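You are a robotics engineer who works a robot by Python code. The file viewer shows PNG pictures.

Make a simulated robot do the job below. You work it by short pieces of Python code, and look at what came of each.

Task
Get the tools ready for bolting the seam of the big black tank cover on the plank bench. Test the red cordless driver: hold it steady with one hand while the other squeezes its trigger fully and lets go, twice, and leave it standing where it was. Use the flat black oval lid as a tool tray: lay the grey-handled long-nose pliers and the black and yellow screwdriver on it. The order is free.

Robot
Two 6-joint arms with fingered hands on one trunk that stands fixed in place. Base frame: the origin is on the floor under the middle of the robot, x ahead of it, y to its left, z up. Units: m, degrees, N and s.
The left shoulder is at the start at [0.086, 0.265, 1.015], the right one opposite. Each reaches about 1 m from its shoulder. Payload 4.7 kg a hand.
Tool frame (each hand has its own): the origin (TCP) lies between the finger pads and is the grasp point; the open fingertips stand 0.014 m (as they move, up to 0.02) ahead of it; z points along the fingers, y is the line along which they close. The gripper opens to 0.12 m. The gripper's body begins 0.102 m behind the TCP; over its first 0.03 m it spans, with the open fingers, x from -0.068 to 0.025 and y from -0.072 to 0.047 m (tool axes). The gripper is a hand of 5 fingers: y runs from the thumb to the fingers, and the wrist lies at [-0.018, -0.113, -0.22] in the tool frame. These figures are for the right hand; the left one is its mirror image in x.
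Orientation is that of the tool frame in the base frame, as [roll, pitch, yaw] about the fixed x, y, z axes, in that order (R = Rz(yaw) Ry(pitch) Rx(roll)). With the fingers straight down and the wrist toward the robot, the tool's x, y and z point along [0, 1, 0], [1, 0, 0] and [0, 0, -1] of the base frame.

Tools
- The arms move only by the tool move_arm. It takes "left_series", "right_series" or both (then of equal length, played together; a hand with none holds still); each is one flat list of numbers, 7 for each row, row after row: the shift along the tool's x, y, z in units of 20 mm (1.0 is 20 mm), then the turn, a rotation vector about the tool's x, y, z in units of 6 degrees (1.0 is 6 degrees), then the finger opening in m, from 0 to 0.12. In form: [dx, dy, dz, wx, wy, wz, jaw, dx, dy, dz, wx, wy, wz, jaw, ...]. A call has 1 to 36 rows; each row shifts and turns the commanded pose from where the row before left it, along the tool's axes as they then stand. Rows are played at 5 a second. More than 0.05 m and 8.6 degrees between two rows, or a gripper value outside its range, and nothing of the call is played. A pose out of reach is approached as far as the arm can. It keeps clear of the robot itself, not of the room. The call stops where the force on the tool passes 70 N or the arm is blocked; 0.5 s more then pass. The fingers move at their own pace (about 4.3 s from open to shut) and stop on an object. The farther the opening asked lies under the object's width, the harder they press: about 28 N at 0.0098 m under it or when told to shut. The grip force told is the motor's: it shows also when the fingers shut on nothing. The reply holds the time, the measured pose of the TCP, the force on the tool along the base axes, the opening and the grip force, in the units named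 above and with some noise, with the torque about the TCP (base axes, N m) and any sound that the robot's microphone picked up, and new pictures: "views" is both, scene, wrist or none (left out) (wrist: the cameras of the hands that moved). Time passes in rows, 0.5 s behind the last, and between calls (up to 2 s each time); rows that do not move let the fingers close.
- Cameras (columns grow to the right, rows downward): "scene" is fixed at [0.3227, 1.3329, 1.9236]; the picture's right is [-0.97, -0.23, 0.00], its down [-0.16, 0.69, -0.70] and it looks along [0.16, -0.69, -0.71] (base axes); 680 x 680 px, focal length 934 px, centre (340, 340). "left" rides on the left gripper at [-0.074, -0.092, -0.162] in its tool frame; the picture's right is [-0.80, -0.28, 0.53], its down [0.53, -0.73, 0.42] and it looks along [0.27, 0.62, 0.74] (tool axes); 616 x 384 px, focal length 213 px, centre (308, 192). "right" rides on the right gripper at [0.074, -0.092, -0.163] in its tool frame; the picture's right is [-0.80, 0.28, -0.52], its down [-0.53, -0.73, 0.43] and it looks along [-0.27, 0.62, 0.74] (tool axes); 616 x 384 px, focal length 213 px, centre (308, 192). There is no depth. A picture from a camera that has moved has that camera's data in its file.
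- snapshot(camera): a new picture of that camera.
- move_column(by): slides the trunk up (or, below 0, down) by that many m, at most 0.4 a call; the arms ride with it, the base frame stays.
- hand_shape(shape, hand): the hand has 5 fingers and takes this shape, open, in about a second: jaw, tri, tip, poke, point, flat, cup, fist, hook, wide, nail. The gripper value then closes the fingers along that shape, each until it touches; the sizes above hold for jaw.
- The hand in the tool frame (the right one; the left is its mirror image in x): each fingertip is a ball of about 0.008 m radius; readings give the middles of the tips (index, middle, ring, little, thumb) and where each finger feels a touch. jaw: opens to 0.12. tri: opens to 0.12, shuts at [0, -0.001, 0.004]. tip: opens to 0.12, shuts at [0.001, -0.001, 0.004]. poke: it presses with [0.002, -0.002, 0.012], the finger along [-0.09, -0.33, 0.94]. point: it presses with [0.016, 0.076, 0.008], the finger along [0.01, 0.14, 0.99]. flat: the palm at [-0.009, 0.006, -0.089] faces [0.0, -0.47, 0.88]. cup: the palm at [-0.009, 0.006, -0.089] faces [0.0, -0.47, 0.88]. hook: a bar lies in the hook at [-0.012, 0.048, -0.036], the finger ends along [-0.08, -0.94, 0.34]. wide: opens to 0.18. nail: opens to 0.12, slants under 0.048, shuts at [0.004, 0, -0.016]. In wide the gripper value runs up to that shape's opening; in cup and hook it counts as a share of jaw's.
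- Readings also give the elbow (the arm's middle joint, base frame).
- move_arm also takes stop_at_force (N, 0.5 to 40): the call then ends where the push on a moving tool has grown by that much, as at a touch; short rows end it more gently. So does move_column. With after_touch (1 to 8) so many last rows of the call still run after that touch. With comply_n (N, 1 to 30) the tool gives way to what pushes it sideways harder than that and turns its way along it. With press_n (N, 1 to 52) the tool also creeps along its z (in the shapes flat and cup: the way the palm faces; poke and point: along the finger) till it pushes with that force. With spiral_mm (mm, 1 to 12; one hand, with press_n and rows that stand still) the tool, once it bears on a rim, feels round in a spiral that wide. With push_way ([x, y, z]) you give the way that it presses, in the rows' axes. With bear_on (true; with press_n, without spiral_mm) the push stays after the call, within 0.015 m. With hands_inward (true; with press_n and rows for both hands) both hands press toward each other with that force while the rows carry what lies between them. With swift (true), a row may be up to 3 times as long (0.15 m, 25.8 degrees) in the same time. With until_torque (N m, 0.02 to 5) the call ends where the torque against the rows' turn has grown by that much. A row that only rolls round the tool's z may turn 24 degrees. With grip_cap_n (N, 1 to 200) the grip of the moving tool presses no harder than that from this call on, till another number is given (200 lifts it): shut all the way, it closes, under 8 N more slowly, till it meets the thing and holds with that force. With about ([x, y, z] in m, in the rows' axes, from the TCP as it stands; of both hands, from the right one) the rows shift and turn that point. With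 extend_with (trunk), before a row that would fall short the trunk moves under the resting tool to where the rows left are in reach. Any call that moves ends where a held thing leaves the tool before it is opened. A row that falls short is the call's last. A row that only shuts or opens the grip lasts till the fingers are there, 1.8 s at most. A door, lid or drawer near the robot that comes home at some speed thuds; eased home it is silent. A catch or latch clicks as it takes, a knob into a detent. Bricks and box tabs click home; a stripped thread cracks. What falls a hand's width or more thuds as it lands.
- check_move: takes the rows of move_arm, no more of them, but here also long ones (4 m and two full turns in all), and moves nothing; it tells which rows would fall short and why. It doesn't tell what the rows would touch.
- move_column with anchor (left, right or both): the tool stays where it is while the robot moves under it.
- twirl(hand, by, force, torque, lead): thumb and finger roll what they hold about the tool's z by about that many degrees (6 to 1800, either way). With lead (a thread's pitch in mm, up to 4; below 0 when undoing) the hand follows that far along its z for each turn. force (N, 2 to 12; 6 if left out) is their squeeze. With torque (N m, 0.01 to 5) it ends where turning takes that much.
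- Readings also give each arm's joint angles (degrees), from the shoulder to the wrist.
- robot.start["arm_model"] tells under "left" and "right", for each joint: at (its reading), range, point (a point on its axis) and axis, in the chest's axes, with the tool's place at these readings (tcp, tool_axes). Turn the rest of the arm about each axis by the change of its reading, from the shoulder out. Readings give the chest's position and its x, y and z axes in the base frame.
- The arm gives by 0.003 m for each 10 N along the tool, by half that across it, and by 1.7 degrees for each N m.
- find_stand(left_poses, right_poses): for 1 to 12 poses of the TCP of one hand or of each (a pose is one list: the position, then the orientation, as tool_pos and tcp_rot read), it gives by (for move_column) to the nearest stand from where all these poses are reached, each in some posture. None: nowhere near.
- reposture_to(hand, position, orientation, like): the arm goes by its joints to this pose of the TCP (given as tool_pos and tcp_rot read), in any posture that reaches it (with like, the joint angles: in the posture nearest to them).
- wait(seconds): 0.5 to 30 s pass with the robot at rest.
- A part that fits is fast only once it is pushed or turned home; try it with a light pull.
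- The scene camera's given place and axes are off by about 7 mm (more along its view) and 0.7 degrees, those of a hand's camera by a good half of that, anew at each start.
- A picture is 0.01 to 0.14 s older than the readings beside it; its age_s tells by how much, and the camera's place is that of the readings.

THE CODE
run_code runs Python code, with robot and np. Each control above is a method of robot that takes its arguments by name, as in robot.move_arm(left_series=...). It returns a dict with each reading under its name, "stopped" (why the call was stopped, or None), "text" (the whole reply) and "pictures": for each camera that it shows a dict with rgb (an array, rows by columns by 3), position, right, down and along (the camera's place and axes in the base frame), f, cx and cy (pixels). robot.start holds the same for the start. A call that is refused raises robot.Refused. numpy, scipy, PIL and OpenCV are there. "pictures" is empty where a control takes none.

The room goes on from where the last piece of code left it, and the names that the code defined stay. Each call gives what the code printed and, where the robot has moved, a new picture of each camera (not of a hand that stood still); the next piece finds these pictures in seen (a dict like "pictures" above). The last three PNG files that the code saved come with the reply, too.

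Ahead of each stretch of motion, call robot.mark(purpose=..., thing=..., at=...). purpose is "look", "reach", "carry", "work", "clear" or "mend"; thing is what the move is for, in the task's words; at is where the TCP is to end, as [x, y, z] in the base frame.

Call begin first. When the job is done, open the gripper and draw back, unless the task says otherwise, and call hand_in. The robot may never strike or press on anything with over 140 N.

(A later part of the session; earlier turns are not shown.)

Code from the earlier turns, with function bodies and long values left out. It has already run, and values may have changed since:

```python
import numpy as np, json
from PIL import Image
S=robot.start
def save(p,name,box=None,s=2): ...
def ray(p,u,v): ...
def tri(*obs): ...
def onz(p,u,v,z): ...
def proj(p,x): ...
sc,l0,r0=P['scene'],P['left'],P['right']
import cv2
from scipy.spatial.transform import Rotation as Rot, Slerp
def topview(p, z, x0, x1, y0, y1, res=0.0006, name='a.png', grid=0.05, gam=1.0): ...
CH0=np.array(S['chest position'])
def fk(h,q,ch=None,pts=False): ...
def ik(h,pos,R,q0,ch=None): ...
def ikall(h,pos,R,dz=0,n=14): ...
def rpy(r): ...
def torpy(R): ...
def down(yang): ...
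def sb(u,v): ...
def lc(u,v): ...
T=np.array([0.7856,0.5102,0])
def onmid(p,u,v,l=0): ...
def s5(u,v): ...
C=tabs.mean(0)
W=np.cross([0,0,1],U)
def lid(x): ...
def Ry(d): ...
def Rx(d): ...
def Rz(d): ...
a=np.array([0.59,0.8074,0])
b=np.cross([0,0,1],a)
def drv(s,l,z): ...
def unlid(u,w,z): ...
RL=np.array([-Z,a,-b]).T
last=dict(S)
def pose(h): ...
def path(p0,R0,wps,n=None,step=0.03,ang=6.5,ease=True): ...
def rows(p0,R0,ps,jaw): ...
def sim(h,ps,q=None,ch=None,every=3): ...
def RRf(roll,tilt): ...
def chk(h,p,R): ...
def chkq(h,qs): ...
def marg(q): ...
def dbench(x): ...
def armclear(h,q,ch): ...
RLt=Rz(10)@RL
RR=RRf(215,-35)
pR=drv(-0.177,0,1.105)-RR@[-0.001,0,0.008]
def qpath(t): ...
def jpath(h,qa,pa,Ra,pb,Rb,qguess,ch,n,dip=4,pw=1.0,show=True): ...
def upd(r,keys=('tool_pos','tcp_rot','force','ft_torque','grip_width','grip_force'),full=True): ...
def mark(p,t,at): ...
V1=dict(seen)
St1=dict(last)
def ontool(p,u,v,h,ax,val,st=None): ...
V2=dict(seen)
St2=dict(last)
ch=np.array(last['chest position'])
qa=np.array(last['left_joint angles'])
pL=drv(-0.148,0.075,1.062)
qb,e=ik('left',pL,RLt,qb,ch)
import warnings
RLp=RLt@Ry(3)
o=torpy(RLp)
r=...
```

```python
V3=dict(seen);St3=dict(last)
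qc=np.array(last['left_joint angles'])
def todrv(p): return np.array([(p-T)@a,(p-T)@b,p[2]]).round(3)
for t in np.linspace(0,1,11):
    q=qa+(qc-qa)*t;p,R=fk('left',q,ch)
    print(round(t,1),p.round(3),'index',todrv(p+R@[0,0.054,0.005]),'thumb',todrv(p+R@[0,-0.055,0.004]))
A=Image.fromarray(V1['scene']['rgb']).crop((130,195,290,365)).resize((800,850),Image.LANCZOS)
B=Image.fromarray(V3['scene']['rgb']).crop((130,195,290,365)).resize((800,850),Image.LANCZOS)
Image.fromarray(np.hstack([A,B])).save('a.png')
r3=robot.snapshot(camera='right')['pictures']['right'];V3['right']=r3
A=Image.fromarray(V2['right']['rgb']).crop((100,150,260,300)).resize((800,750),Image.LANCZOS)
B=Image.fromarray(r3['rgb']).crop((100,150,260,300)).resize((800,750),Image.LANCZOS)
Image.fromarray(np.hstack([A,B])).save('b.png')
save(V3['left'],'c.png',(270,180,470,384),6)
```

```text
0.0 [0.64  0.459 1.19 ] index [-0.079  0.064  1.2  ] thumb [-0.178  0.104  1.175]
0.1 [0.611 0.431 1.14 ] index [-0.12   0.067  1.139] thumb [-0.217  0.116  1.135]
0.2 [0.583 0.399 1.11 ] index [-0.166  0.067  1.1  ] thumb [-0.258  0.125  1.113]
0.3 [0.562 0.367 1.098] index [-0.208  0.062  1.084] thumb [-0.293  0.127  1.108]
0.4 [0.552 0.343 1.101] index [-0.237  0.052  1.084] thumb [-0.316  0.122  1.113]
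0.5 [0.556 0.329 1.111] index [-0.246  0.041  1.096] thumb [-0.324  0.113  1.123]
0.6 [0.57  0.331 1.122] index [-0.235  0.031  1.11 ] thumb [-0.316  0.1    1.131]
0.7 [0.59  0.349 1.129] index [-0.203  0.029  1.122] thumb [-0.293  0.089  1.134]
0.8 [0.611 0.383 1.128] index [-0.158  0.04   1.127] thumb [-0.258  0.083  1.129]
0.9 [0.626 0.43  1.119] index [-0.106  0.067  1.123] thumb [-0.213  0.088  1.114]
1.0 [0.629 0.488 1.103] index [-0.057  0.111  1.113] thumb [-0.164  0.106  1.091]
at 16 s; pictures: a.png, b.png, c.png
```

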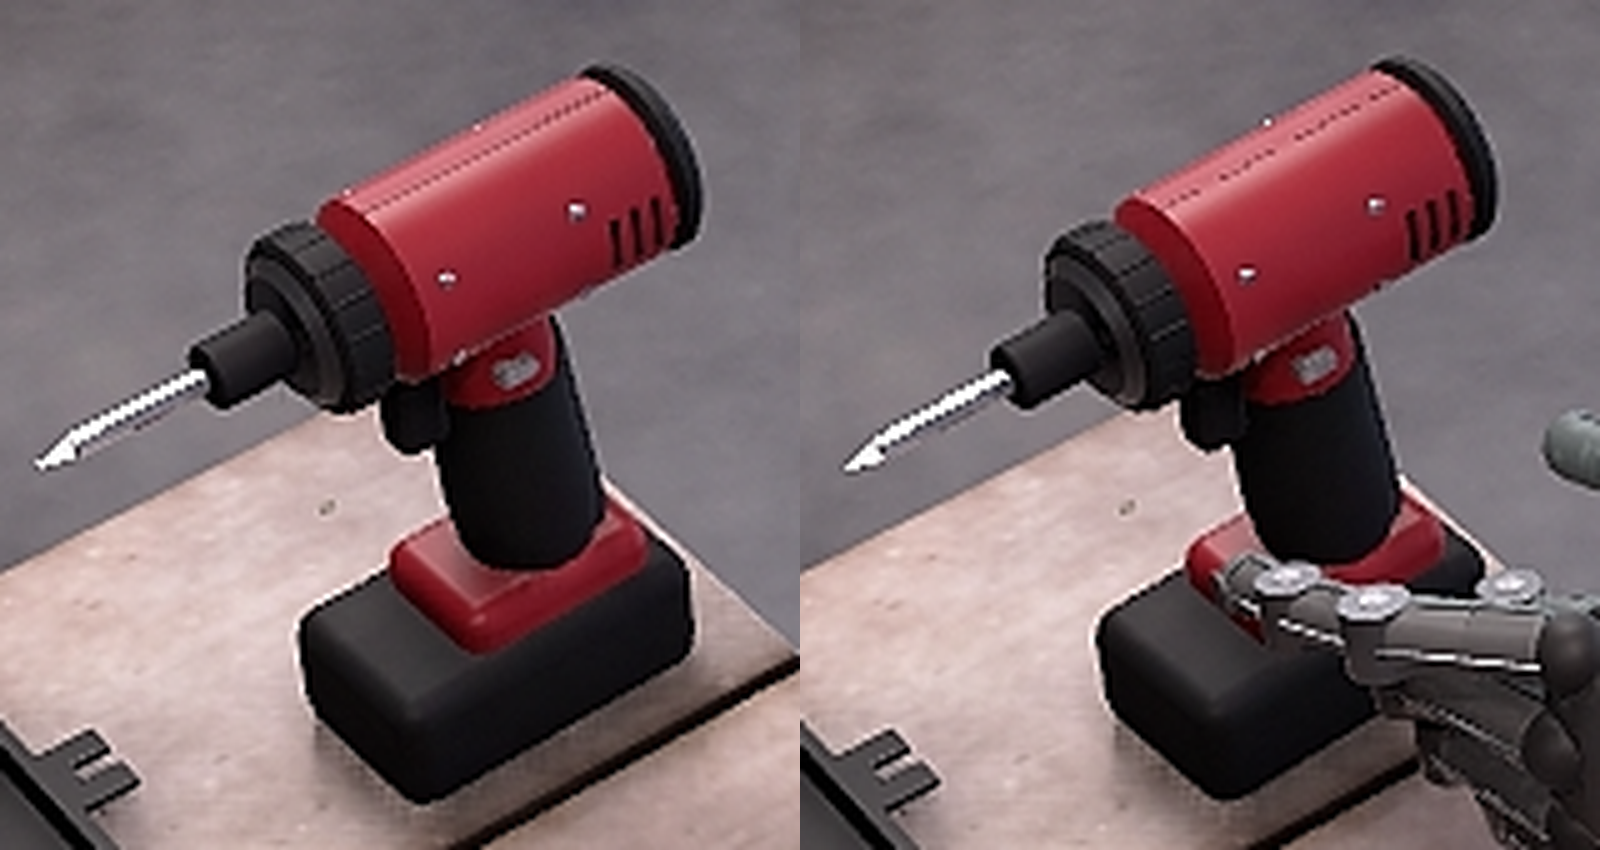

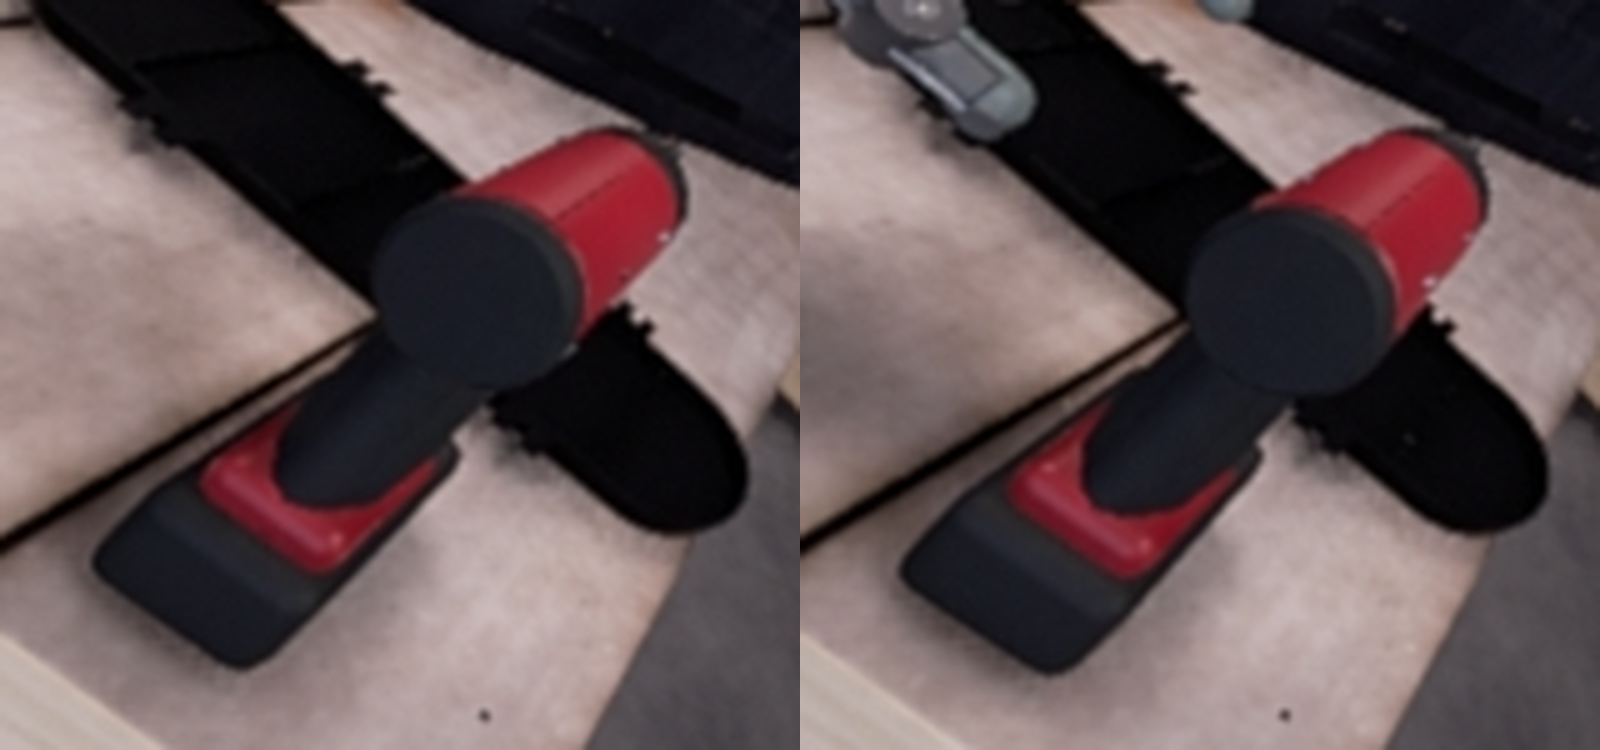

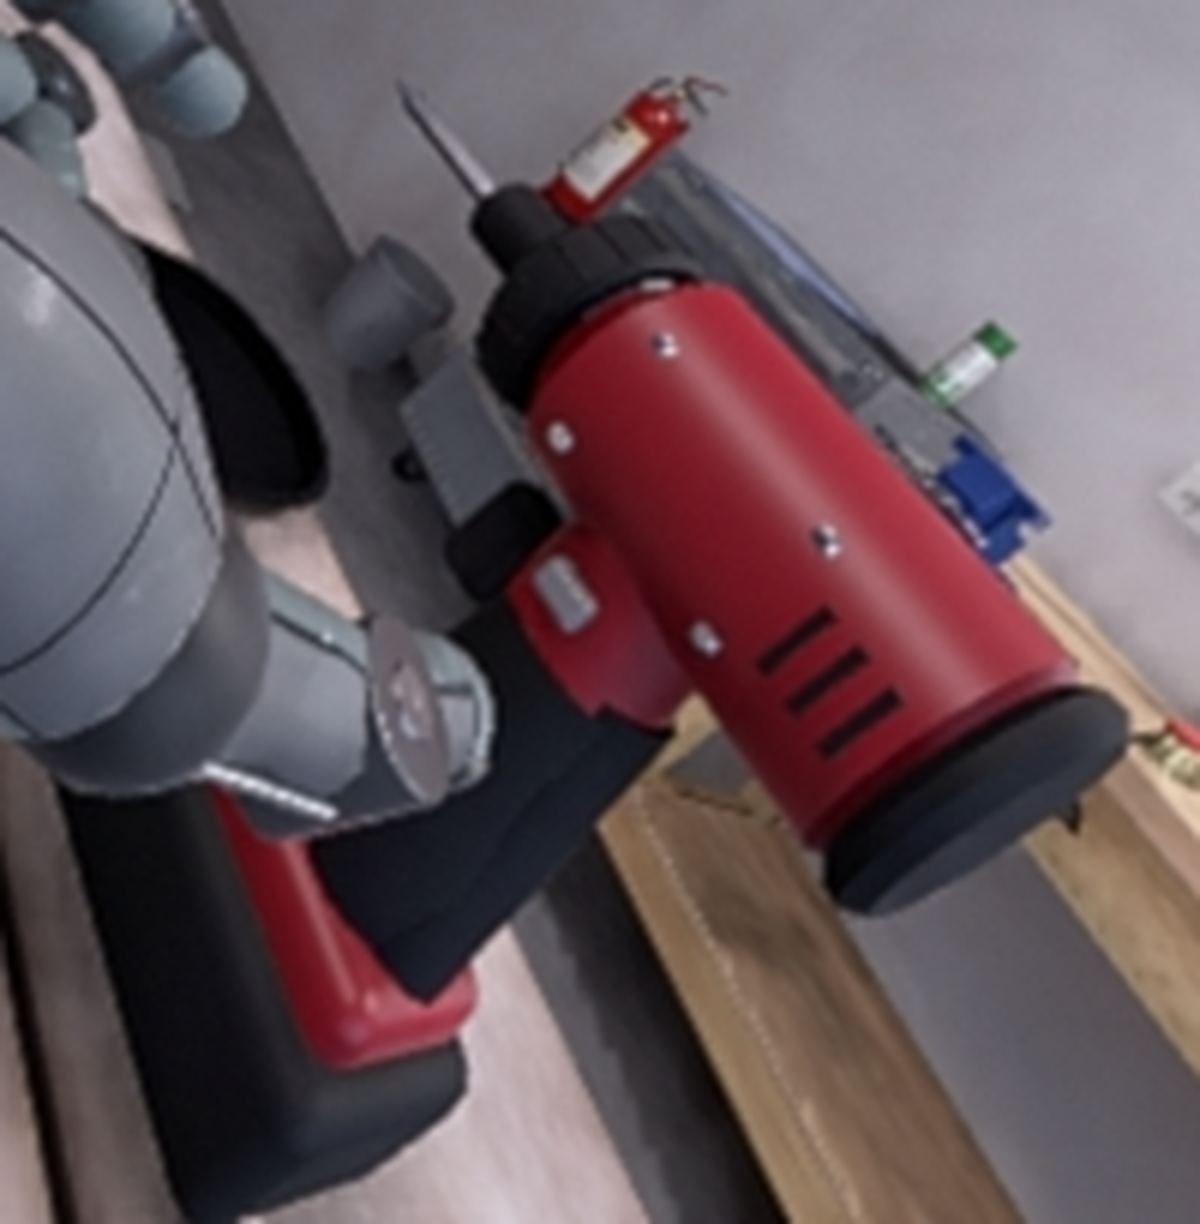

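```python
for dz in (0.1,0.05,0,-0.05,-0.1):
    c_=CH0+[0,0,dz]
    for pit in (5,15):
        for yw in (-10,-5,0,5):
            R=Rz(yw+1.5)@RL@Ry(pit)
            q,e=ik('left',drv(-0.135,0.006,1.058),R,qc,c_)
            if e<0.015: print(dz,pit,yw,q.round(0),round(e,3),fk('left',q,c_,True)[2][[3,5]].round(2).tolist())
    for roll,tilt in ((215,35),(215,25),(200,25)):
        R=Rz(1.5)@RRf(roll,-tilt);p=drv(-0.177,-0.003,1.105)-R@[0,0,0.006]
        q,e=ik('right',p,R,[80,-15,0,44,89,-66,-107],c_);print('    R',roll,tilt,q.round(0),round(e,4),round(marg(q),2))
```

```text
R 215 35 [  87.  -12.    0.   32.   95.  -71. -110.] 0.0 1.58
    R 215 25 [  77.  -15.    0.   49.   89.  -65. -109.] 0.0 0.57
    R 200 25 [  79.  -15.    0.   50.   79.  -69. -111.] 0.0 0.31
    R 215 35 [  92.  -11.    0.   30.   97.  -71. -108.] 0.0 1.35
    R 215 25 [  81.  -13.    0.   48.   90.  -64. -105.] 0.0 1.52
    R 200 25 [  85.  -13.    0.   48.   81.  -69. -108.] 0.0 1.44
    R 215 35 [  99.   -9.    0.   23.  101.  -71. -109.] 0.0 0.68
    R 215 25 [  87.  -12.    0.   45.   92.  -63. -103.] 0.0 2.35
    R 200 25 [  91.  -11.    0.   45.   84.  -69. -107.] 0.0 1.67
-0.05 5 -10 [-26. 147.   0. 115. 140.  41.  86.] 0.013 [[0.21, 0.51, 1.28], [0.46, 0.49, 1.06]]
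-0.05 15 -10 [-22. 147.   0. 113. 142.  28.  79.] 0.011 [[0.19, 0.51, 1.29], [0.46, 0.49, 1.1]]
    R 215 35 [ 109.   -7.    0.   10.  107.  -72. -113.] 0.003 -2.26
    R 215 25 [  93.   -9.    0.   41.   95.  -63. -101.] 0.0 2.21
    R 200 25 [  97.   -9.    0.   39.   88.  -68. -107.] 0.0 1.36
-0.1 5 -10 [-20. 147.   0. 113. 142.  34.  86.] 0.007 [[0.19, 0.51, 1.24], [0.46, 0.49, 1.06]]
-0.1 5 -5 [-19. 147.   0. 115. 152.  35.  78.] 0.015 [[0.18, 0.51, 1.24], [0.45, 0.48, 1.06]]
-0.1 15 -10 [-16. 147.   0. 110. 143.  21.  81.] 0.009 [[0.17, 0.51, 1.25], [0.46, 0.49, 1.1]]
    R 215 35 [ 112.   -6.    0.   10.  107.  -71. -110.] 0.0112 -3.63
    R 215 25 [ 100.   -7.    0.   34.   99.  -63. -102.] 0.0 1.98
    R 200 25 [ 106.   -6.    0.   29.   93.  -68. -109.] 0.0 0.28
at 16 s; pictures: none, as the robot has not moved
```

```python
for dz in (0.16,0.1,0.05,0,-0.05):
    c_=CH0+[0,0,dz]
    for pit in (5,12,20):
        for yw in range(-10,-45,-2):
            R=Rz(yw+1.5)@RL@Ry(pit)
            q,e=ik('left',drv(-0.133,0.0,1.058),R,qc,c_)
            if e<0.0005 and q[1]<145.5: print(dz,pit,yw,q.round(0),round(e,3),fk('left',q,c_,True)[2][[3,5]].round(2).tolist());break
```

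```text
at 16 s; pictures: none, as the robot has not moved
```

```python
for dz in (0.16,0.05,-0.05,-0.15):
    c_=CH0+[0,0,dz]
    for pit in (5,20):
        for yw in (-10,-20,-30,-45,-70):
            R=Rz(yw+1.5)@RL@Ry(pit)
            q,e=ik('left',drv(-0.133,0.0,1.058),R,qc,c_)
            print(dz,pit,yw,q.round(0),round(e,3),fk('left',q,c_,True)[2][[3,5]].round(2).tolist())
```

```text
0.16 5 -10 [-49. 147.   0. 116. 127.  55.  87.] 0.079 [[0.28, 0.53, 1.42], [0.43, 0.53, 1.13]]
0.16 5 -20 [-51. 147.   0. 111. 117.  55.  94.] 0.074 [[0.29, 0.54, 1.41], [0.44, 0.55, 1.13]]
0.16 5 -30 [-53. 147.   0. 107. 107.  57. 101.] 0.075 [[0.29, 0.54, 1.41], [0.45, 0.57, 1.13]]
0.16 5 -45 [-55. 147.   0. 100.  93.  60. 110.] 0.087 [[0.29, 0.54, 1.4], [0.47, 0.6, 1.13]]
0.16 5 -70 [-57. 147.   0.  92.  77.  67. 119.] 0.127 [[0.3, 0.54, 1.39], [0.49, 0.64, 1.15]]
0.16 20 -10 [-45. 147.   0. 116. 130.  44.  79.] 0.067 [[0.27, 0.53, 1.44], [0.44, 0.53, 1.15]]
0.16 20 -20 [-47. 147.   0. 111. 118.  44.  87.] 0.062 [[0.28, 0.53, 1.43], [0.45, 0.54, 1.15]]
0.16 20 -30 [-48. 147.   0. 107. 105.  46.  95.] 0.062 [[0.28, 0.53, 1.42], [0.46, 0.57, 1.15]]
0.16 20 -45 [-51. 147.   0. 100.  90.  51. 105.] 0.074 [[0.29, 0.54, 1.41], [0.48, 0.59, 1.16]]
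0.16 20 -70 [-53. 147.   0.  92.  72.  60. 112.] 0.114 [[0.29, 0.54, 1.41], [0.5, 0.63, 1.17]]
0.05 5 -10 [-38. 147.   0. 116. 133.  50.  87.] 0.04 [[0.25, 0.52, 1.35], [0.45, 0.51, 1.09]]
0.05 5 -20 [-41. 147.   0. 111. 119.  50.  98.] 0.033 [[0.26, 0.52, 1.34], [0.46, 0.54, 1.08]]
0.05 5 -30 [-43. 147.   0. 105. 105.  53. 109.] 0.035 [[0.27, 0.53, 1.33], [0.48, 0.56, 1.08]]
0.05 5 -45 [-47. 147.   0.  96.  89.  59. 121.] 0.05 [[0.27, 0.53, 1.32], [0.5, 0.6, 1.09]]
0.05 5 -70 [-50. 147.   0.  87.  73.  70. 131.] 0.097 [[0.28, 0.53, 1.31], [0.52, 0.64, 1.1]]
0.05 20 -10 [-32. 147.   0. 115. 137.  35.  78.] 0.033 [[0.23, 0.52, 1.36], [0.46, 0.5, 1.12]]
0.05 20 -20 [-35. 147.   0. 110. 118.  36.  93.] 0.026 [[0.24, 0.52, 1.36], [0.47, 0.53, 1.12]]
0.05 20 -30 [-38. 147.   0. 104.  99.  39. 107.] 0.027 [[0.25, 0.52, 1.35], [0.49, 0.56, 1.12]]
0.05 20 -45 [-42. 147.   0.  95.  81.  49. 120.] 0.042 [[0.26, 0.53, 1.33], [0.51, 0.59, 1.13]]
0.05 20 -70 [-46. 147.   0.  86.  66.  63. 126.] 0.089 [[0.27, 0.53, 1.32], [0.52, 0.63, 1.14]]
-0.05 5 -10 [-26. 147.   0. 114. 138.  40.  87.] 0.018 [[0.21, 0.51, 1.28], [0.46, 0.49, 1.07]]
-0.05 5 -20 [-30. 147.   0. 108. 119.  41. 104.] 0.01 [[0.22, 0.52, 1.27], [0.48, 0.52, 1.06]]
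-0.05 5 -30 [-34. 147.   0. 100. 100.  46. 120.] 0.012 [[0.24, 0.52, 1.26], [0.5, 0.56, 1.06]]
-0.05 5 -45 [-39. 147.   0.  91.  83.  56. 134.] 0.03 [[0.25, 0.52, 1.25], [0.52, 0.6, 1.07]]
-0.05 5 -70 [-43. 147.   0.  82.  71.  71. 143.] 0.082 [[0.27, 0.53, 1.23], [0.53, 0.64, 1.08]]
-0.05 20 -10 [-20. 147.   0. 112. 141.  22.  79.] 0.019 [[0.19, 0.51, 1.29], [0.46, 0.49, 1.11]]
-0.05 20 -20 [-24. 147.   0. 105. 109.  24. 107.] 0.011 [[0.2, 0.51, 1.28], [0.48, 0.52, 1.11]]
-0.05 20 -30 [-28. 147.   0.  98.  85.  32. 127.] 0.012 [[0.22, 0.51, 1.27], [0.5, 0.55, 1.11]]
-0.05 20 -45 [-34. 147.   0.  90.  70.  47. 137.] 0.029 [[0.24, 0.52, 1.26], [0.52, 0.59, 1.11]]
-0.05 20 -70 [-39. 147.   0.  81.  62.  65. 139.] 0.079 [[0.25, 0.52, 1.24], [0.53, 0.63, 1.11]]
-0.15 5 -10 [-15. 147.   0. 109. 139.  26.  91.] 0.012 [[0.17, 0.51, 1.2], [0.46, 0.49, 1.06]]
-0.15 5 -20 [-20. 147.   0. 102. 110.  29. 117.] 0.004 [[0.18, 0.51, 1.19], [0.48, 0.52, 1.06]]
-0.15 5 -30 [-24. 147.   0.  94.  89.  39. 137.] 0.006 [[0.2, 0.51, 1.18], [0.5, 0.56, 1.06]]
-0.15 5 -45 [-30. 147.   0.  85.  75.  54. 149.] 0.026 [[0.23, 0.52, 1.17], [0.52, 0.6, 1.06]]
-0.15 5 -70 [-36. 147.   0.  76.  68.  72. 154.] 0.079 [[0.25, 0.52, 1.15], [0.54, 0.64, 1.05]]
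-0.15 20 -10 [-11. 147.   0. 105. 128.   9.  95.] 0.022 [[0.15, 0.5, 1.21], [0.46, 0.49, 1.1]]
-0.15 20 -20 [-15. 147.   0.  99.  79.  17. 141.] 0.015 [[0.17, 0.51, 1.2], [0.48, 0.52, 1.11]]
-0.15 20 -30 [-19. 147.   0.  92.  65.  29. 152.] 0.016 [[0.18, 0.51, 1.19], [0.5, 0.55, 1.11]]
-0.15 20 -45 [-26. 147.   0.  84.  60.  47. 153.] 0.033 [[0.21, 0.51, 1.18], [0.52, 0.59, 1.1]]
-0.15 20 -70 [-33. 147.   0.  75.  59.  67. 151.] 0.082 [[0.23, 0.52, 1.16], [0.53, 0.63, 1.09]]
at 16 s; pictures: none, as the robot has not moved
```

```python
def dseg(X,p,q):
    d=q-p;t=np.clip((X-p)@d/(d@d),0,1);return np.linalg.norm(X-p-t[:,None]*d,axis=1)
HP=np.array([[0,.054,.005,.01],[0,-.056,.004,.011],[-.005,.05,-.04,.013],[-.01,.04,-.08,.016],[.012,.035,-.035,.012],[.05,.02,-.05,.012],[.055,.015,-.09,.015],[0,-.05,-.05,.015],[.015,-.03,-.12,.045],[-.074,-.092,-.162,.025],[.018,-.113,-.22,.06],[.018,-.08,-.176,.04]])
pRt,RRt=pose('right');RP=pRt+(HP[:,:3]*[-1,1,1])@RRt.T
def handclear(p,R):
    X=p+HP[:,:3]@R.T;r=HP[:,3]
    d=min((dseg(X,drv(-0.19,0,1.105),drv(-0.09,0,1.105))-0.035-r).min(),(dseg(X,drv(-0.09,0,1.105),drv(0,0,1.105))-0.011-r).min(),(dseg(X,drv(-0.14,0,1.08),drv(-0.15,0,0.98))-0.03-r).min(),(dseg(X,drv(-0.11,0,0.96),drv(-0.165,0,0.96))-0.048-r).min())
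    be=min(dbench(x)-rr for x,rr in zip(X,r))-0.02
    rh=(np.linalg.norm(X[:,None]-RP[None],axis=2)-r[:,None]-r[None]).min()
    tk=(0.16-(X-C)@W-r).min()
    return np.array([d,be,rh,tk])
def evalway(q1,q2,n=15):
    ps=[fk('left',q1+(q2-q1)*t,ch) for t in np.linspace(0,1,n)];X=np.array([p for p,R in ps])
    return np.min([handclear(*x) for x in ps],0),dseg(X,X[0],X[-1]).max(),min(X[0,2],X[-1,2])-X[:,2].min(),np.linalg.norm(np.diff(X,axis=0),axis=1).sum()
rs=np.random.RandomState(1);res=[]
for k in range(900):
    q=np.array([rs.uniform(-12,22),rs.uniform(88,98),0,rs.uniform(118,134),rs.uniform(0,80),rs.uniform(-65,-15),0]);q[6]=rs.uniform(135,175)-q[4]
    if q[6]>160: continue
    p,R=fk('left',q,ch)
    if handclear(p,R).min()<0.05: continue
    c,dev,sink,L=evalway(qc,q,11)
    if c.min()>0.04 and dev<0.17 and sink<0.035:
        res.append((L+np.linalg.norm(p-pL)+0.15*Rot.from_matrix(R.T@RLt).magnitude(),q,p,c,dev,sink))
res.sort(key=lambda r:r[0]);print(len(res),handclear(*pose('left')))
for r in res[:8]:
    print(round(r[0],3),r[1].round(0),todrv(r[2]),r[3].round(3),round(r[4],3),round(r[5],3))
    p,R=fk('left',r[1],ch)
    for q in ikall('left',p,R,ch[2]-CH0[2],14):
        c,dev,sink,L=evalway(qc,q);print('      alt',q.round(0),round(np.linalg.norm(q-r[1])),c.round(3),round(dev,3),round(sink,3))
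```

```text
98 [0.0601 0.0738 0.2425 0.2707]
0.37 [ -5.  92.   0. 123.  64. -21. 107.] [-0.194  0.118  1.061] [0.041 0.06  0.213 0.276] 0.06 0.0
      alt [ -5.  92.   0. 123.  64. -21. 107.] 1 [0.041 0.06  0.213 0.276] 0.06 0.0
      alt [  -5.   92.    0.  123. -116.   21.  -73.] 258 [ 0.036 -0.004  0.157  0.276] 0.177 0.067
      alt [ -35.  128.    0.  122.  -67.  -25. -105.] 254 [ 0.013 -0.036  0.202  0.276] 0.166 0.134
      alt [-35. 128.   0. 122. 113.  25.  75.] 88 [0.04  0.06  0.231 0.276] 0.017 0.0
0.373 [ -8.  92.   0. 119.  52. -18. 113.] [-0.148  0.132  1.048] [0.044 0.051 0.217 0.276] 0.085 0.0
      alt [ -8.  92.   0. 119.  53. -18. 112.] 1 [0.044 0.051 0.216 0.276] 0.085 0.0
      alt [  -8.   92.    0.  119. -127.   18.  -68.] 257 [ 0.034 -0.03   0.159  0.276] 0.207 0.077
0.415 [ -5.  92.   0. 126.  76. -21.  94.] [-0.238  0.117  1.057] [0.043 0.057 0.216 0.276] 0.046 0.0
      alt [ -4.  92.   0. 126.  76. -22.  93.] 1 [0.043 0.057 0.216 0.276] 0.046 0.0
      alt [  -4.   92.    0.  126. -104.   22.  -87.] 258 [0.036 0.018 0.155 0.276] 0.136 0.045
      alt [-34. 128.   0. 124. 103.  24.  81.] 71 [0.031 0.057 0.225 0.276] 0.024 0.0
0.426 [ 12.  91.   0. 119.  73. -25.  82.] [-0.18   0.076  1.181] [0.051 0.079 0.153 0.276] 0.035 0.0
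      alt [ 13.  91.   0. 119.  73. -26.  82.] 1 [0.051 0.079 0.153 0.276] 0.035 0.0
      alt [  13.   91.    0.  119. -107.   26.  -98.] 260 [0.026 0.079 0.133 0.276] 0.189 0.011
      alt [ -20.  129.    0.  117.  -72.  -22. -113.] 249 [-0.001 -0.006  0.154  0.276] 0.195 0.115
0.427 [  7.  94.   0. 118.  51. -23. 123.] [-0.134  0.086  1.189] [0.045 0.079 0.166 0.276] 0.082 0.0
      alt [  8.  93.   0. 118.  52. -23. 123.] 1 [0.045 0.079 0.165 0.276] 0.081 0.0
      alt [   8.   93.    0.  118. -128.   23.  -57.] 259 [0.038 0.028 0.14  0.276] 0.249 0.069
      alt [ -22.  127.    0.  116.  -53.  -24. -112.] 261 [ 0.003 -0.007  0.177  0.276] 0.184 0.116
      alt [-22. 127.   0. 117. 127.  24.  68.] 113 [0.05  0.079 0.177 0.276] 0.01 0.0
0.442 [ 11.  91.   0. 120.  55. -28. 102.] [-0.15   0.079  1.179] [0.045 0.079 0.161 0.276] 0.073 0.0
      alt [ 11.  91.   0. 120.  55. -28. 102.] 1 [0.045 0.079 0.161 0.276] 0.072 0.0
      alt [  11.   91.    0.  120. -125.   28.  -78.] 261 [0.033 0.05  0.138 0.276] 0.24 0.05
      alt [ -22.  129.    0.  118.  -52.  -25. -128.] 259 [ 0.002 -0.006  0.182  0.276] 0.185 0.114
      alt [-22. 129.   0. 118. 128.  25.  52.] 114 [0.042 0.079 0.182 0.276] 0.012 0.0
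0.459 [ 17.  89.   0. 120.  56. -39.  99.] [-0.135  0.078  1.182] [0.043 0.079 0.163 0.276] 0.086 0.0
      alt [ 17.  88.   0. 120.  56. -40.  99.] 0 [0.043 0.079 0.163 0.276] 0.087 0.0
      alt [  17.   88.    0.  120. -124.   40.  -81.] 267 [0.036 0.055 0.133 0.276] 0.26 0.036
      alt [ -20.  131.    0.  118.  -35.  -21. -143.] 265 [0.001 0.015 0.181 0.276] 0.167 0.092
      alt [-20. 131.   0. 118. 145.  21.  37.] 136 [0.044 0.079 0.181 0.271] 0.017 0.0
0.469 [ 13.  91.   0. 121.  67. -24.  81.] [-0.193  0.072  1.188] [0.049 0.079 0.137 0.276] 0.04 0.0
      alt [ 13.  91.   0. 121.  68. -24.  81.] 1 [0.049 0.079 0.137 0.276] 0.04 0.0
      alt [  13.   91.    0.  121. -112.   24.  -99.] 259 [0.027 0.079 0.136 0.276] 0.194 0.017
      alt [ -18.  129.    0.  119.  -67.  -23. -126.] 252 [-0.001  0.004  0.137  0.276] 0.19 0.107
at 16 s; pictures: none, as the robot has not moved
```

```python
q=np.array([-4,92,0,122,63,-23,105.]);p,R=fk('left',q,ch);print(todrv(p),fk('left',q,ch,True)[2][3])
ok=True
for q_ in ikall('left',p,R,ch[2]-CH0[2],14):
    c,dev,sink,L=evalway(qc,q_);print(q_.round(0),c.round(3),round(dev,3),round(sink,3))
    if c.min()<0.015 and dev<0.2 and sink<0.055: ok=False
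sim('left',path(p,R,[(pL,RLt)]),q,ch,1)
if ok and evalway(qc,q)[0].min()>0.038:
    mark('mend','left arm posture for the trigger',p)
    r=upd(robot.reposture_to(hand='left',position=list(map(float,p)),orientation=list(map(float,torpy(R))),like=list(map(float,q))))
```

```text
[-0.177  0.119  1.061] [0.0939 0.6952 1.182 ]
[ -4.  92.   0. 122.  63. -23. 105.] [0.041 0.065 0.213 0.276] 0.066 0.0
[  -4.   92.    0.  122. -117.   23.  -75.] [ 0.038 -0.009  0.155  0.276] 0.19 0.064
[ -34.  128.    0.  120.  -64.  -24. -110.] [ 0.012 -0.033  0.201  0.276] 0.165 0.129
[-34. 128.   0. 120. 116.  24.  70.] [0.041 0.065 0.233 0.276] 0.017 0.0
0 [0.588 0.437 1.061] [ -4.  91.   0. 123.  56. -24. 112.] err 0.0 elb [0.09 0.7  1.17] wr [0.39 0.55 1.15]
1 [0.593 0.437 1.062] [ -4.  88.   0. 125.  44. -26. 122.] err 0.0 elb [0.09 0.7  1.15] wr [0.38 0.54 1.14]
2 [0.601 0.437 1.062] [ -2.  83.   0. 127.  32. -31. 132.] err 0.0 elb [0.09 0.69 1.11] wr [0.38 0.53 1.12]
3 [0.608 0.436 1.062] [ -1.  77.   0. 129.  23. -37. 138.] err 0.0 elb [0.1  0.68 1.07] wr [0.38 0.51 1.11]
4 [0.615 0.436 1.062] [  1.  70.   0. 130.  16. -43. 140.] err 0.0 elb [0.11 0.67 1.02] wr [0.37 0.49 1.09]
5 [0.623 0.436 1.062] [  3.  63.   0. 132.   9. -48. 141.] err 0.0 elb [0.12 0.65 0.98] wr [0.38 0.47 1.07]
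6 [0.63  0.435 1.062] [  4.  55.   0. 132.   2. -52. 141.] err 0.0 elb [0.13 0.62 0.93] wr [0.38 0.45 1.06]
7 [0.635 0.435 1.062] [  6.  50.   0. 132.  -3. -55. 141.] err 0.0 elb [0.14 0.59 0.9 ] wr [0.39 0.44 1.05]
8 [0.638 0.435 1.062] [  6.  48.   0. 132.  -5. -55. 140.] err 0.0 elb [0.15 0.58 0.89] wr [0.39 0.43 1.04]
t: 20.4
left_tool_pos: [0.5865, 0.436, 1.0609]
left_tcp_rot: [-171.7, 61.9, 128.3]
left_force: [-0.2, 0.5, -0.4]
left_ft_torque: [0.0, -0.01, 0.0]
left_grip_width: 0.092
left_grip_force: 0.2
left_shape: tip
left_fingertips: [[0.0008, 0.0538, 0.0052], [0.0095, -0.0038, -0.0564], [0.0297, -0.0078, -0.066], [0.0427, -0.0098, -0.0733], [-0.0002, -0.0557, 0.0036]]
left_joint angles: [-4.8, 93.7, 0.0, 122.7, 60.6, -21.6, 108.5]
left_elbow: [0.0924, 0.695, 1.1946]
right_tool_pos: [0.6844, 0.224, 1.2284]
right_tcp_rot: [142.8, 10.9, 148.4]
right_force: [-0.2, -1.2, -0.3]
right_ft_torque: [0.0, 0.0, -0.01]
right_grip_width: 0.0903
right_grip_force: 0.2
right_shape: tri
right_fingertips: [[0.0094, 0.0543, 0.0044], [-0.0103, 0.054, 0.0053], [-0.0305, -0.0087, -0.0659], [-0.0429, -0.0098, -0.0732], [0.0001, -0.0545, 0.0023]]
right_joint angles: [73.5, -14.2, 0.0, 91.9, 26.2, -83.6, -14.7]
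right_elbow: [0.4499, -0.0719, 1.0434]
trunk travel left (down, up): [-0.645, 0.295]
chest position: [0.0036, 0.0042, 1.1682]
chest axes: [[1.0, 0.0, -0.0035], [0.0, 1.0, -0.0029], [0.0035, 0.0029, 1.0]]
at 20 s; pictures: scene, left
```

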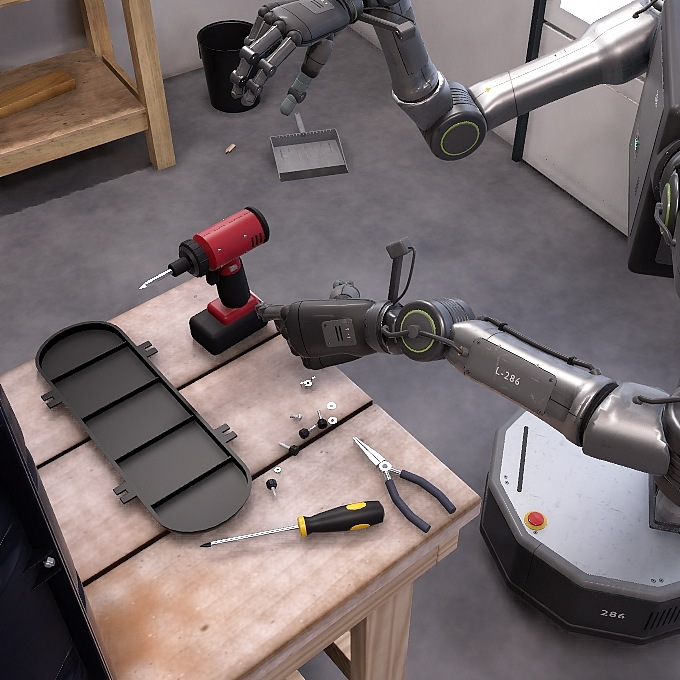

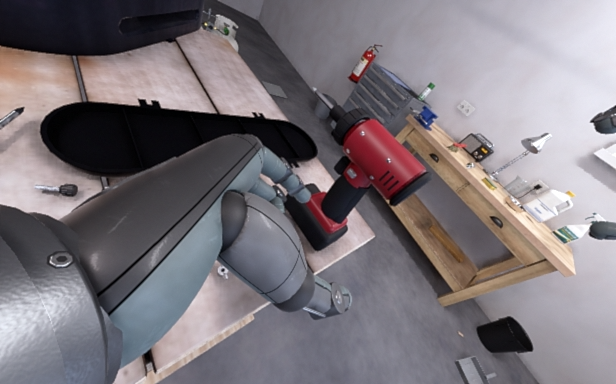

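```python
V4=dict(seen);St4=dict(last);ch=np.array(last['chest position'])
save(V4['left'],'a.png',(270,70,450,260),7)
save(V4['scene'],'b.png',(130,195,290,365),8)
q=np.array(last['left_joint angles']);k=fk('left',q,ch,True)[2]
im=V4['scene']['rgb'].copy();d=k[5]-k[4];d/=np.linalg.norm(d)
for x,r_ in [(k[5]-d*t,0.04) for t in np.linspace(0,0.3,7)]+[(k[3],0.06)]:
    uv=proj(sc,x);cv2.circle(im,tuple(map(int,uv)),int(r_*934/((x-sc['position'])@sc['along'])),(0,255,0),1)
Image.fromarray(im).crop((340,200,680,560)).resize((1020,1080),Image.LANCZOS).save('c.png')
for p_,R_ in path(*pose('left'),[(pL,RLt)]):
    q,e=ik('left',p_,R_,q,ch);print(q.round(0),[float(x) for x in armclear('left',q,ch)])
```

```text
[ -3.  90.   0. 123.  56. -24. 111.] [0.317, 0.207, 0.207]
[ -3.  87.   0. 125.  45. -26. 122.] [0.303, 0.196, 0.196]
[ -2.  82.   0. 127.  32. -31. 132.] [0.277, 0.176, 0.182]
[ -1.  76.   0. 129.  23. -37. 137.] [0.247, 0.151, 0.169]
[  1.  69.   0. 130.  16. -43. 140.] [0.217, 0.124, 0.159]
[  3.  62.   0. 131.   9. -48. 141.] [0.191, 0.1, 0.151]
[  5.  55.   0. 132.   2. -52. 141.] [0.174, 0.088, 0.145]
[  6.  50.   0. 132.  -3. -55. 140.] [0.167, 0.093, 0.143]
[  6.  48.   0. 132.  -5. -56. 140.] [0.165, 0.099, 0.142]
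at 20 s; pictures: a.png, b.png, c.png
```

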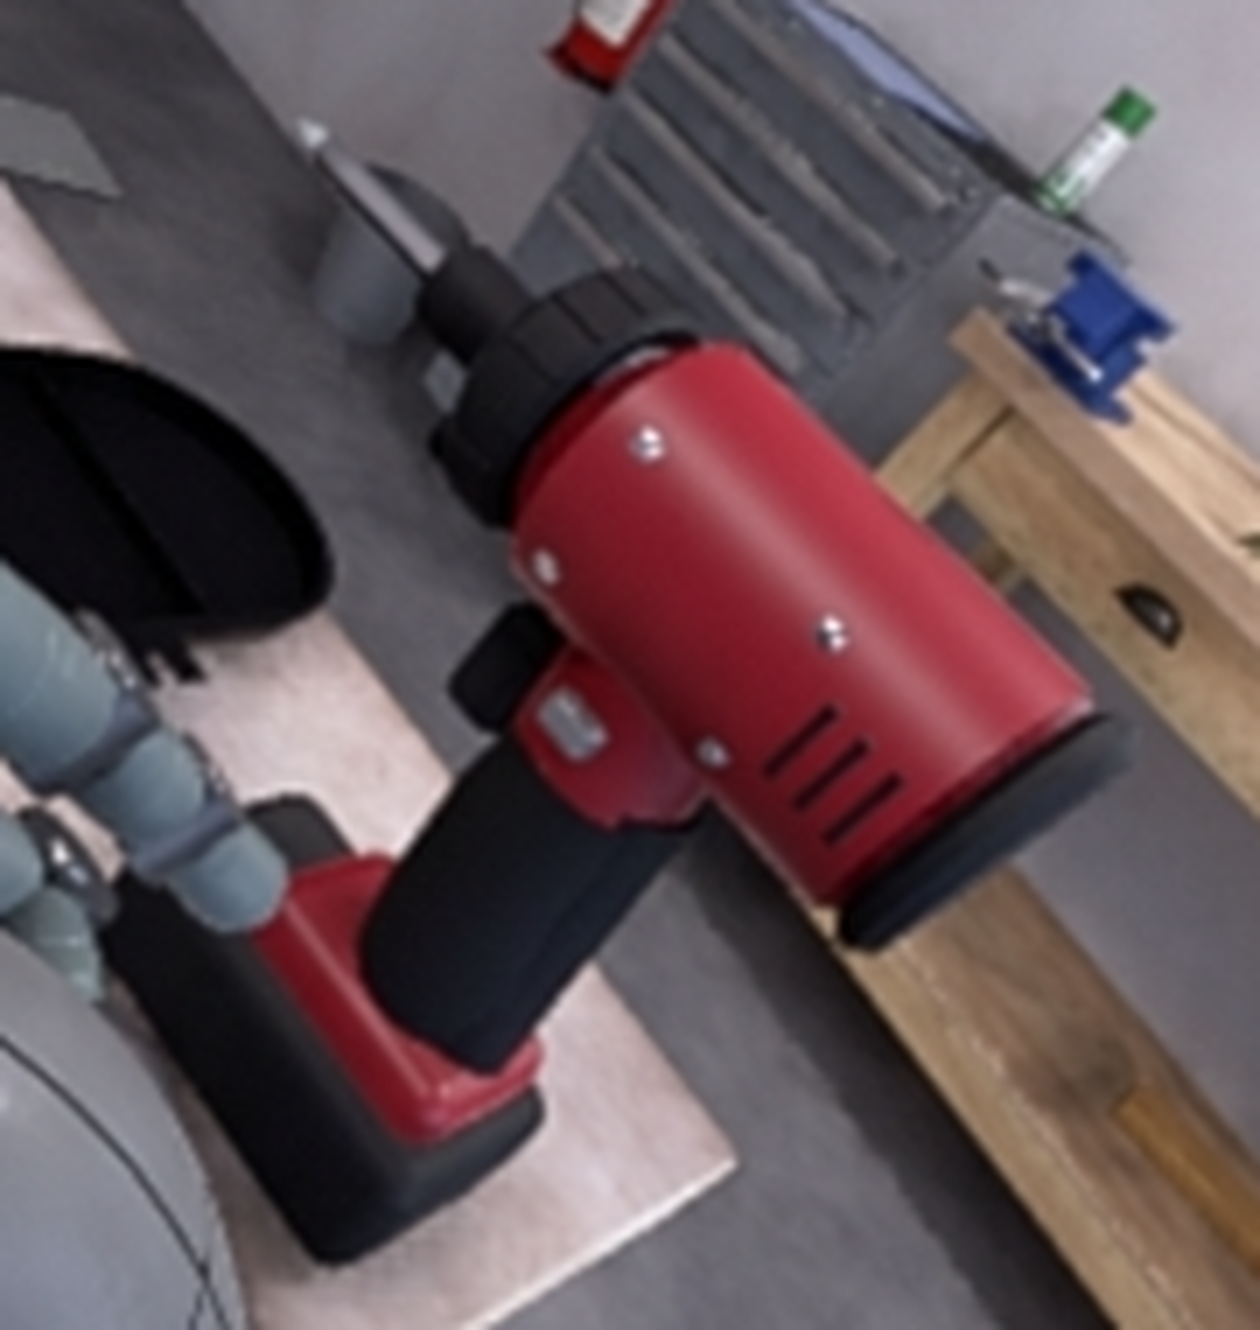

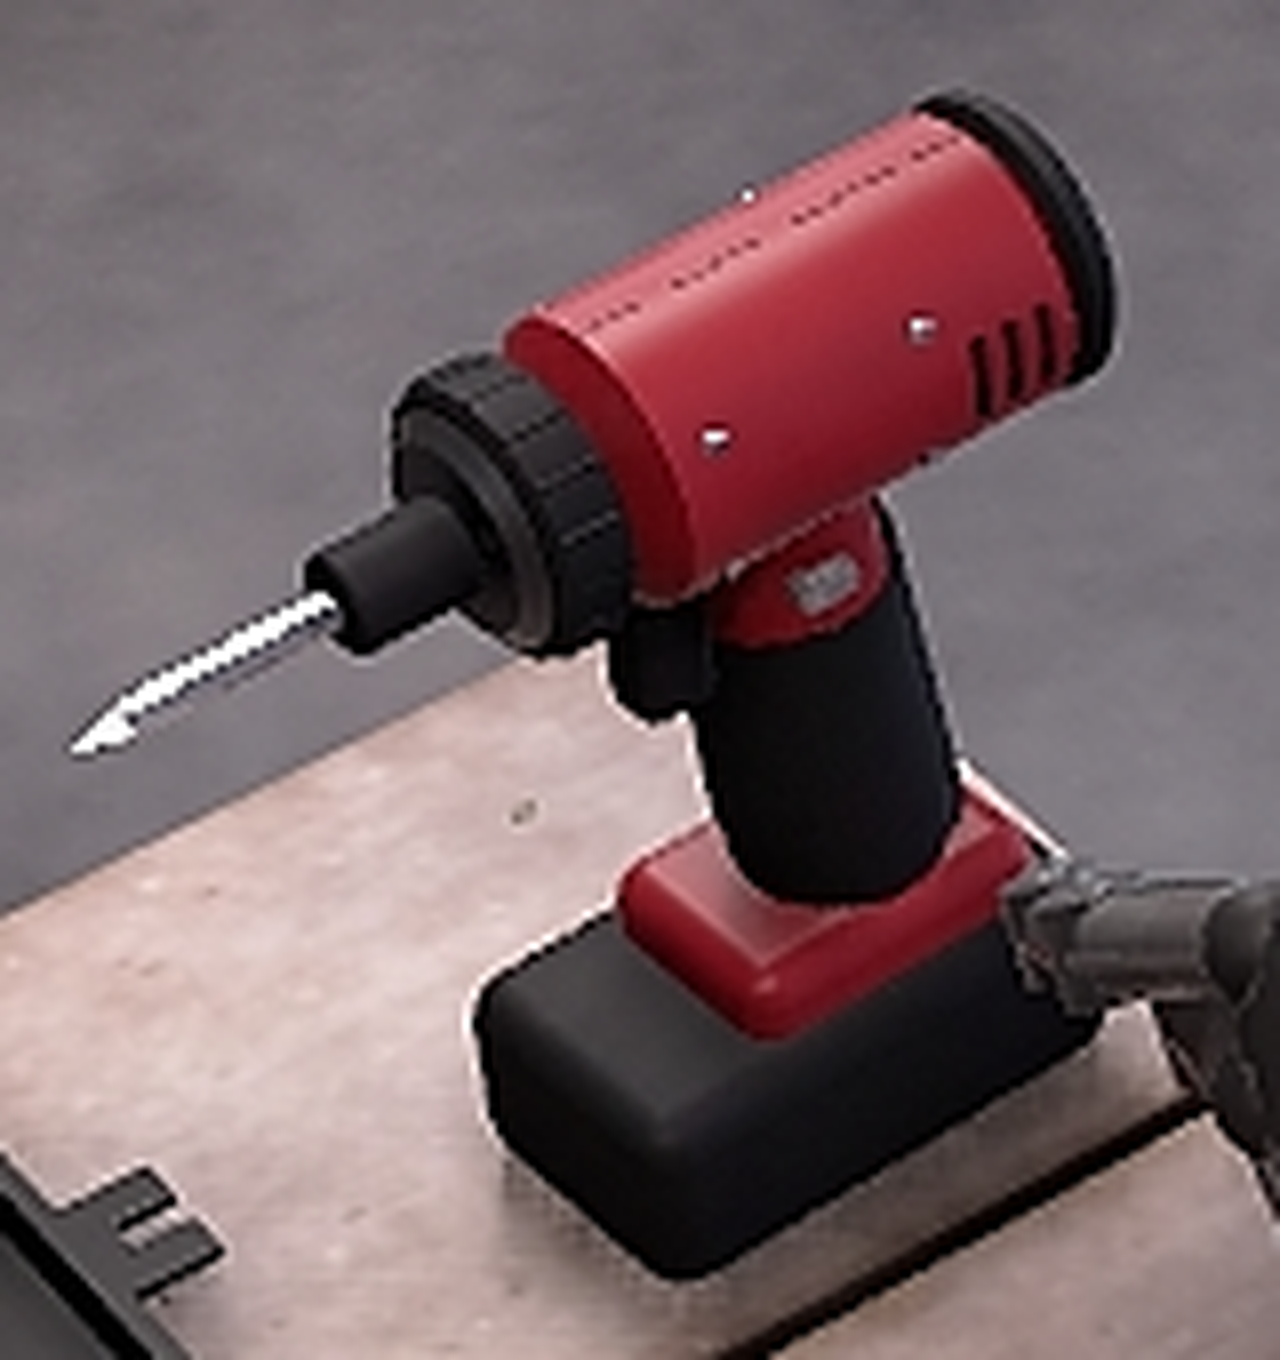

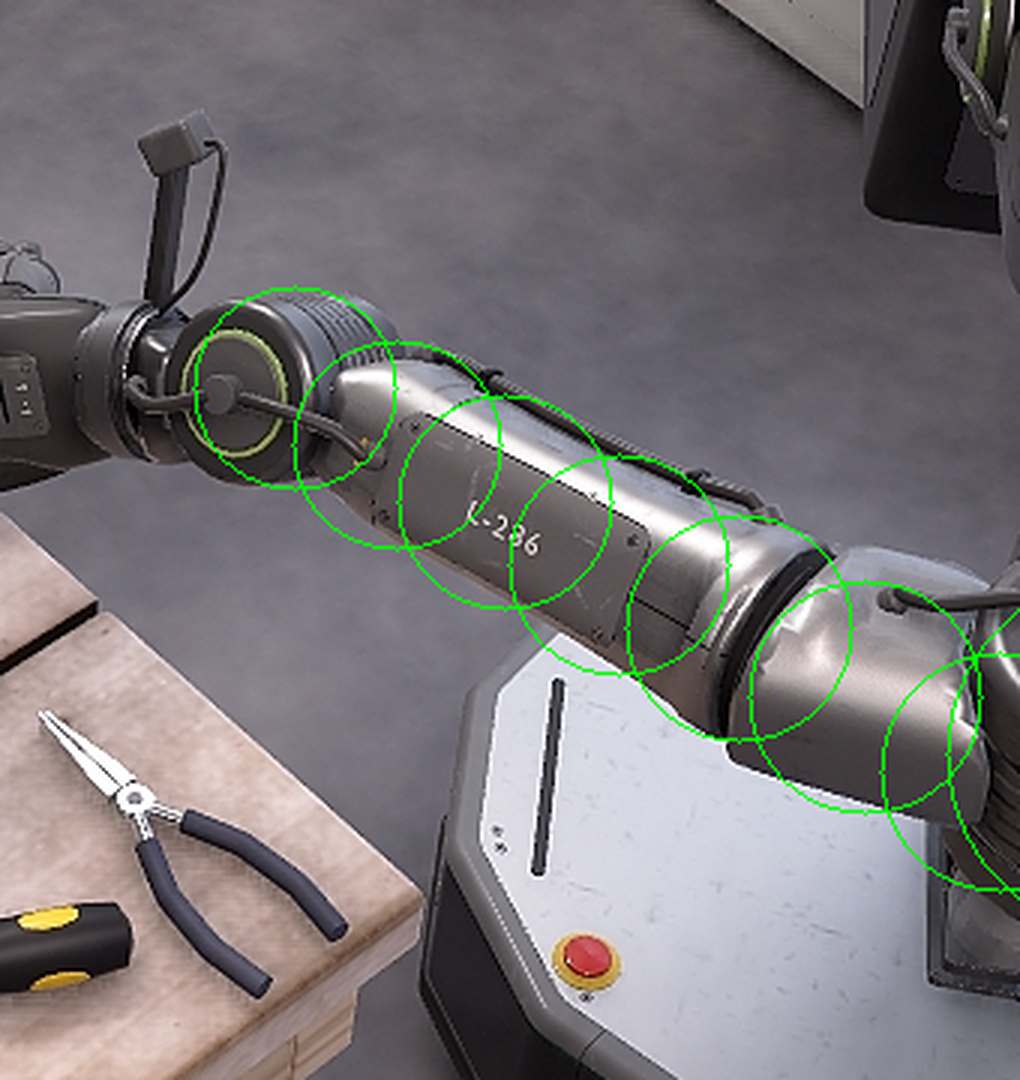

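```python
l3,l4=V3['left'],V4['left']
f3=lambda u,v:(l3,270+u/6,180+v/6);f4=lambda u,v:(l4,270+u/7,70+v/7);fs=lambda u,v:(sc,*sb(u,v))
for nm,u3,u4,us in [('s1',(665,345),(647,443),(714,438)),('s2',(826,540),(831,634),(921,328)),('s3',(560,437),(545,568),(737,570)),('s4',(705,638),(709,752),None),('sw',(565,595),(571,724),(825,587)),('tip',(402,82),(303,122),(68,752))]:
    print(nm,tri(f3(*u3),f4(*u4)),tri(f3(*u3),f4(*u4),fs(*us)) if us else '')
print('corner',tri(f4(737,1163),(l0,382,103.6)),tri(f4(737,1163),(r0,177,205),(r3,191,344)))
print('cap',tri((r3,100+(1283-800)/5,150+305/5),f3(993,808),f4(997,838)))
```

```text
s1 (array([0.6757, 0.4376, 1.1365]), [0.0011, 0.0011]) (array([0.6961, 0.4344, 1.1302]), [0.0023, 0.0026, 0.0031])
s2 (array([0.6543, 0.4054, 1.1361]), [0.0013, 0.0013]) (array([0.6707, 0.4   , 1.1305]), [0.0019, 0.0027, 0.0027])
s3 (array([0.6742, 0.4382, 1.1123]), [0.0013, 0.0013]) (array([0.6947, 0.4352, 1.1034]), [0.0025, 0.003, 0.0038])
s4 (array([0.6516, 0.4066, 1.1125]), [0.0011, 0.0011]) 
sw (array([0.6702, 0.4193, 1.0941]), [0.0013, 0.0013]) (array([0.6871, 0.4155, 1.0848]), [0.0024, 0.003, 0.004])
tip (array([0.7493, 0.5081, 1.1251]), [0.0013, 0.0013]) (array([0.7822, 0.5128, 1.1152]), [0.0037, 0.0037, 0.0058])
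corner (array([0.7551, 0.2663, 0.9568]), [0.0037, 0.0037]) (array([0.7614, 0.264 , 0.9555]), [0.0008, 0.0016, 0.002])
cap (array([0.6653, 0.3565, 1.1199]), [0.0022, 0.0024, 0.001])
at 20 s; pictures: none, as the robot has not moved
```

```python
l1,l2,r1=V1['left'],V2['left'],V1['right']
views={'sc':(V1['scene'],'scene'),'l0':(l0,'left'),'l1':(l1,'left'),'l2':(l2,'left'),'l3':(l3,'left'),'l4':(l4,'left'),'r0':(r0,'right'),'r1':(r1,'right'),'r3':(r3,'right')}
def tiles(items,name,half=12,s=9,cols=6,gam=0.8):
    ts=[]
    for lab,p,u,v in items:
        n=2*half*s;g=(np.arange(n)+0.5)/s-half
        X,Y=np.meshgrid(u+g-0.5,v+g-0.5)
        src=(255*(np.asarray(p['rgb'])/255.)**gam).astype(np.uint8)
        t=cv2.remap(src,X.astype(np.float32),Y.astype(np.float32),cv2.INTER_CUBIC)
        c=n//2
        for d0,d1 in ((-18,-6),(6,18)):
            cv2.line(t,(c+d0,c),(c+d1,c),(0,255,0),1);cv2.line(t,(c,c+d0),(c,c+d1),(0,255,0),1)
        cv2.putText(t,'%s %.1f,%.1f'%(lab,u,v),(3,14),0,0.45,(255,255,0),1);t[0]=t[:,0]=255;ts.append(t)
    while len(ts)%cols: ts.append(ts[0]*0)
    Image.fromarray(np.vstack([np.hstack(ts[i:i+cols]) for i in range(0,len(ts),cols)])).save(name)
OB={'corner':{'l0':(382,103.6),'l1':(396,137.5),'l2':(408,306),'l4':(375.3,236.1),'r0':(177,205),'r1':(172,232),'r3':(191,344)},
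'spot':{'sc':(195.5,296.5),'l0':(355.8,117.8),'r0':(134,171.3),'r1':(139,207),'r3':(197,293.2)},
'wing':{'sc':(308,383),'l0':(341.5,194.5),'l3':(176,367),'l4':(223,273),'r3':(60,196)},
'washer':{'sc':(331.4,405.8),'l0':(338.8,213),'r3':(25,177)},
'nut':{'sc':(277.7,469.7),'l0':(296.5,222.4),'l2':(147,360),'r3':(84,151)},
'sdtip':{'sc':(199.5,546.5),'l3':(98,146.5),'l4':(24,108),'r3':(128,132)},
'tabA':{'sc':(148.6,340.6),'r0':(67.4,110),'r1':(91,164),'l4':(299,166.5)},
'tabC':{'sc':(41,396.6),'r0':(40.6,27.4),'r1':(70,100),'l4':(261,113)},
'tabD':{'sc':(50.6,408.2),'r0':(14.4,23.4),'r1':(51,99),'l4':(252,113)},
'tabG':{'sc':(112.6,490),'l4':(159,101)},'tabH':{'sc':(123.8,503.4),'l4':(137,99)},
'tabE':{'sc':(226,423.4),'l2':(216,308)},'tabF':{'sc':(237.4,435.4),'l2':(200,318)}}
it=[(k+' '+v,views[v][0],*uv) for k,o in OB.items() for v,uv in o.items()]
tiles(it[:28],'a.png');tiles(it[28:],'b.png')
ft=[]
for nm,p,st,hs in [('sc0',sc,S,'lr'),('sc1',V1['scene'],St1,'l'),('sc3',V3['scene'],St3,'lr'),('r2',V2['right'],St2,'lr'),('r3',r3,St3,'l'),('l4',l4,St4,'lr')]:
    for h in hs:
        h={'l':'left','r':'right'}[h]
        for i in (0,4):
            x=np.array(st[h+'_tool_pos'])+rpy(st[h+'_tcp_rot'])@st[h+'_fingertips'][i];ft.append((nm+h[0]+str(i),p,*proj(p,x)))
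tiles(ft,'c.png',half=22,s=5)
```

```text
at 20 s; pictures: a.png, b.png, c.png
```

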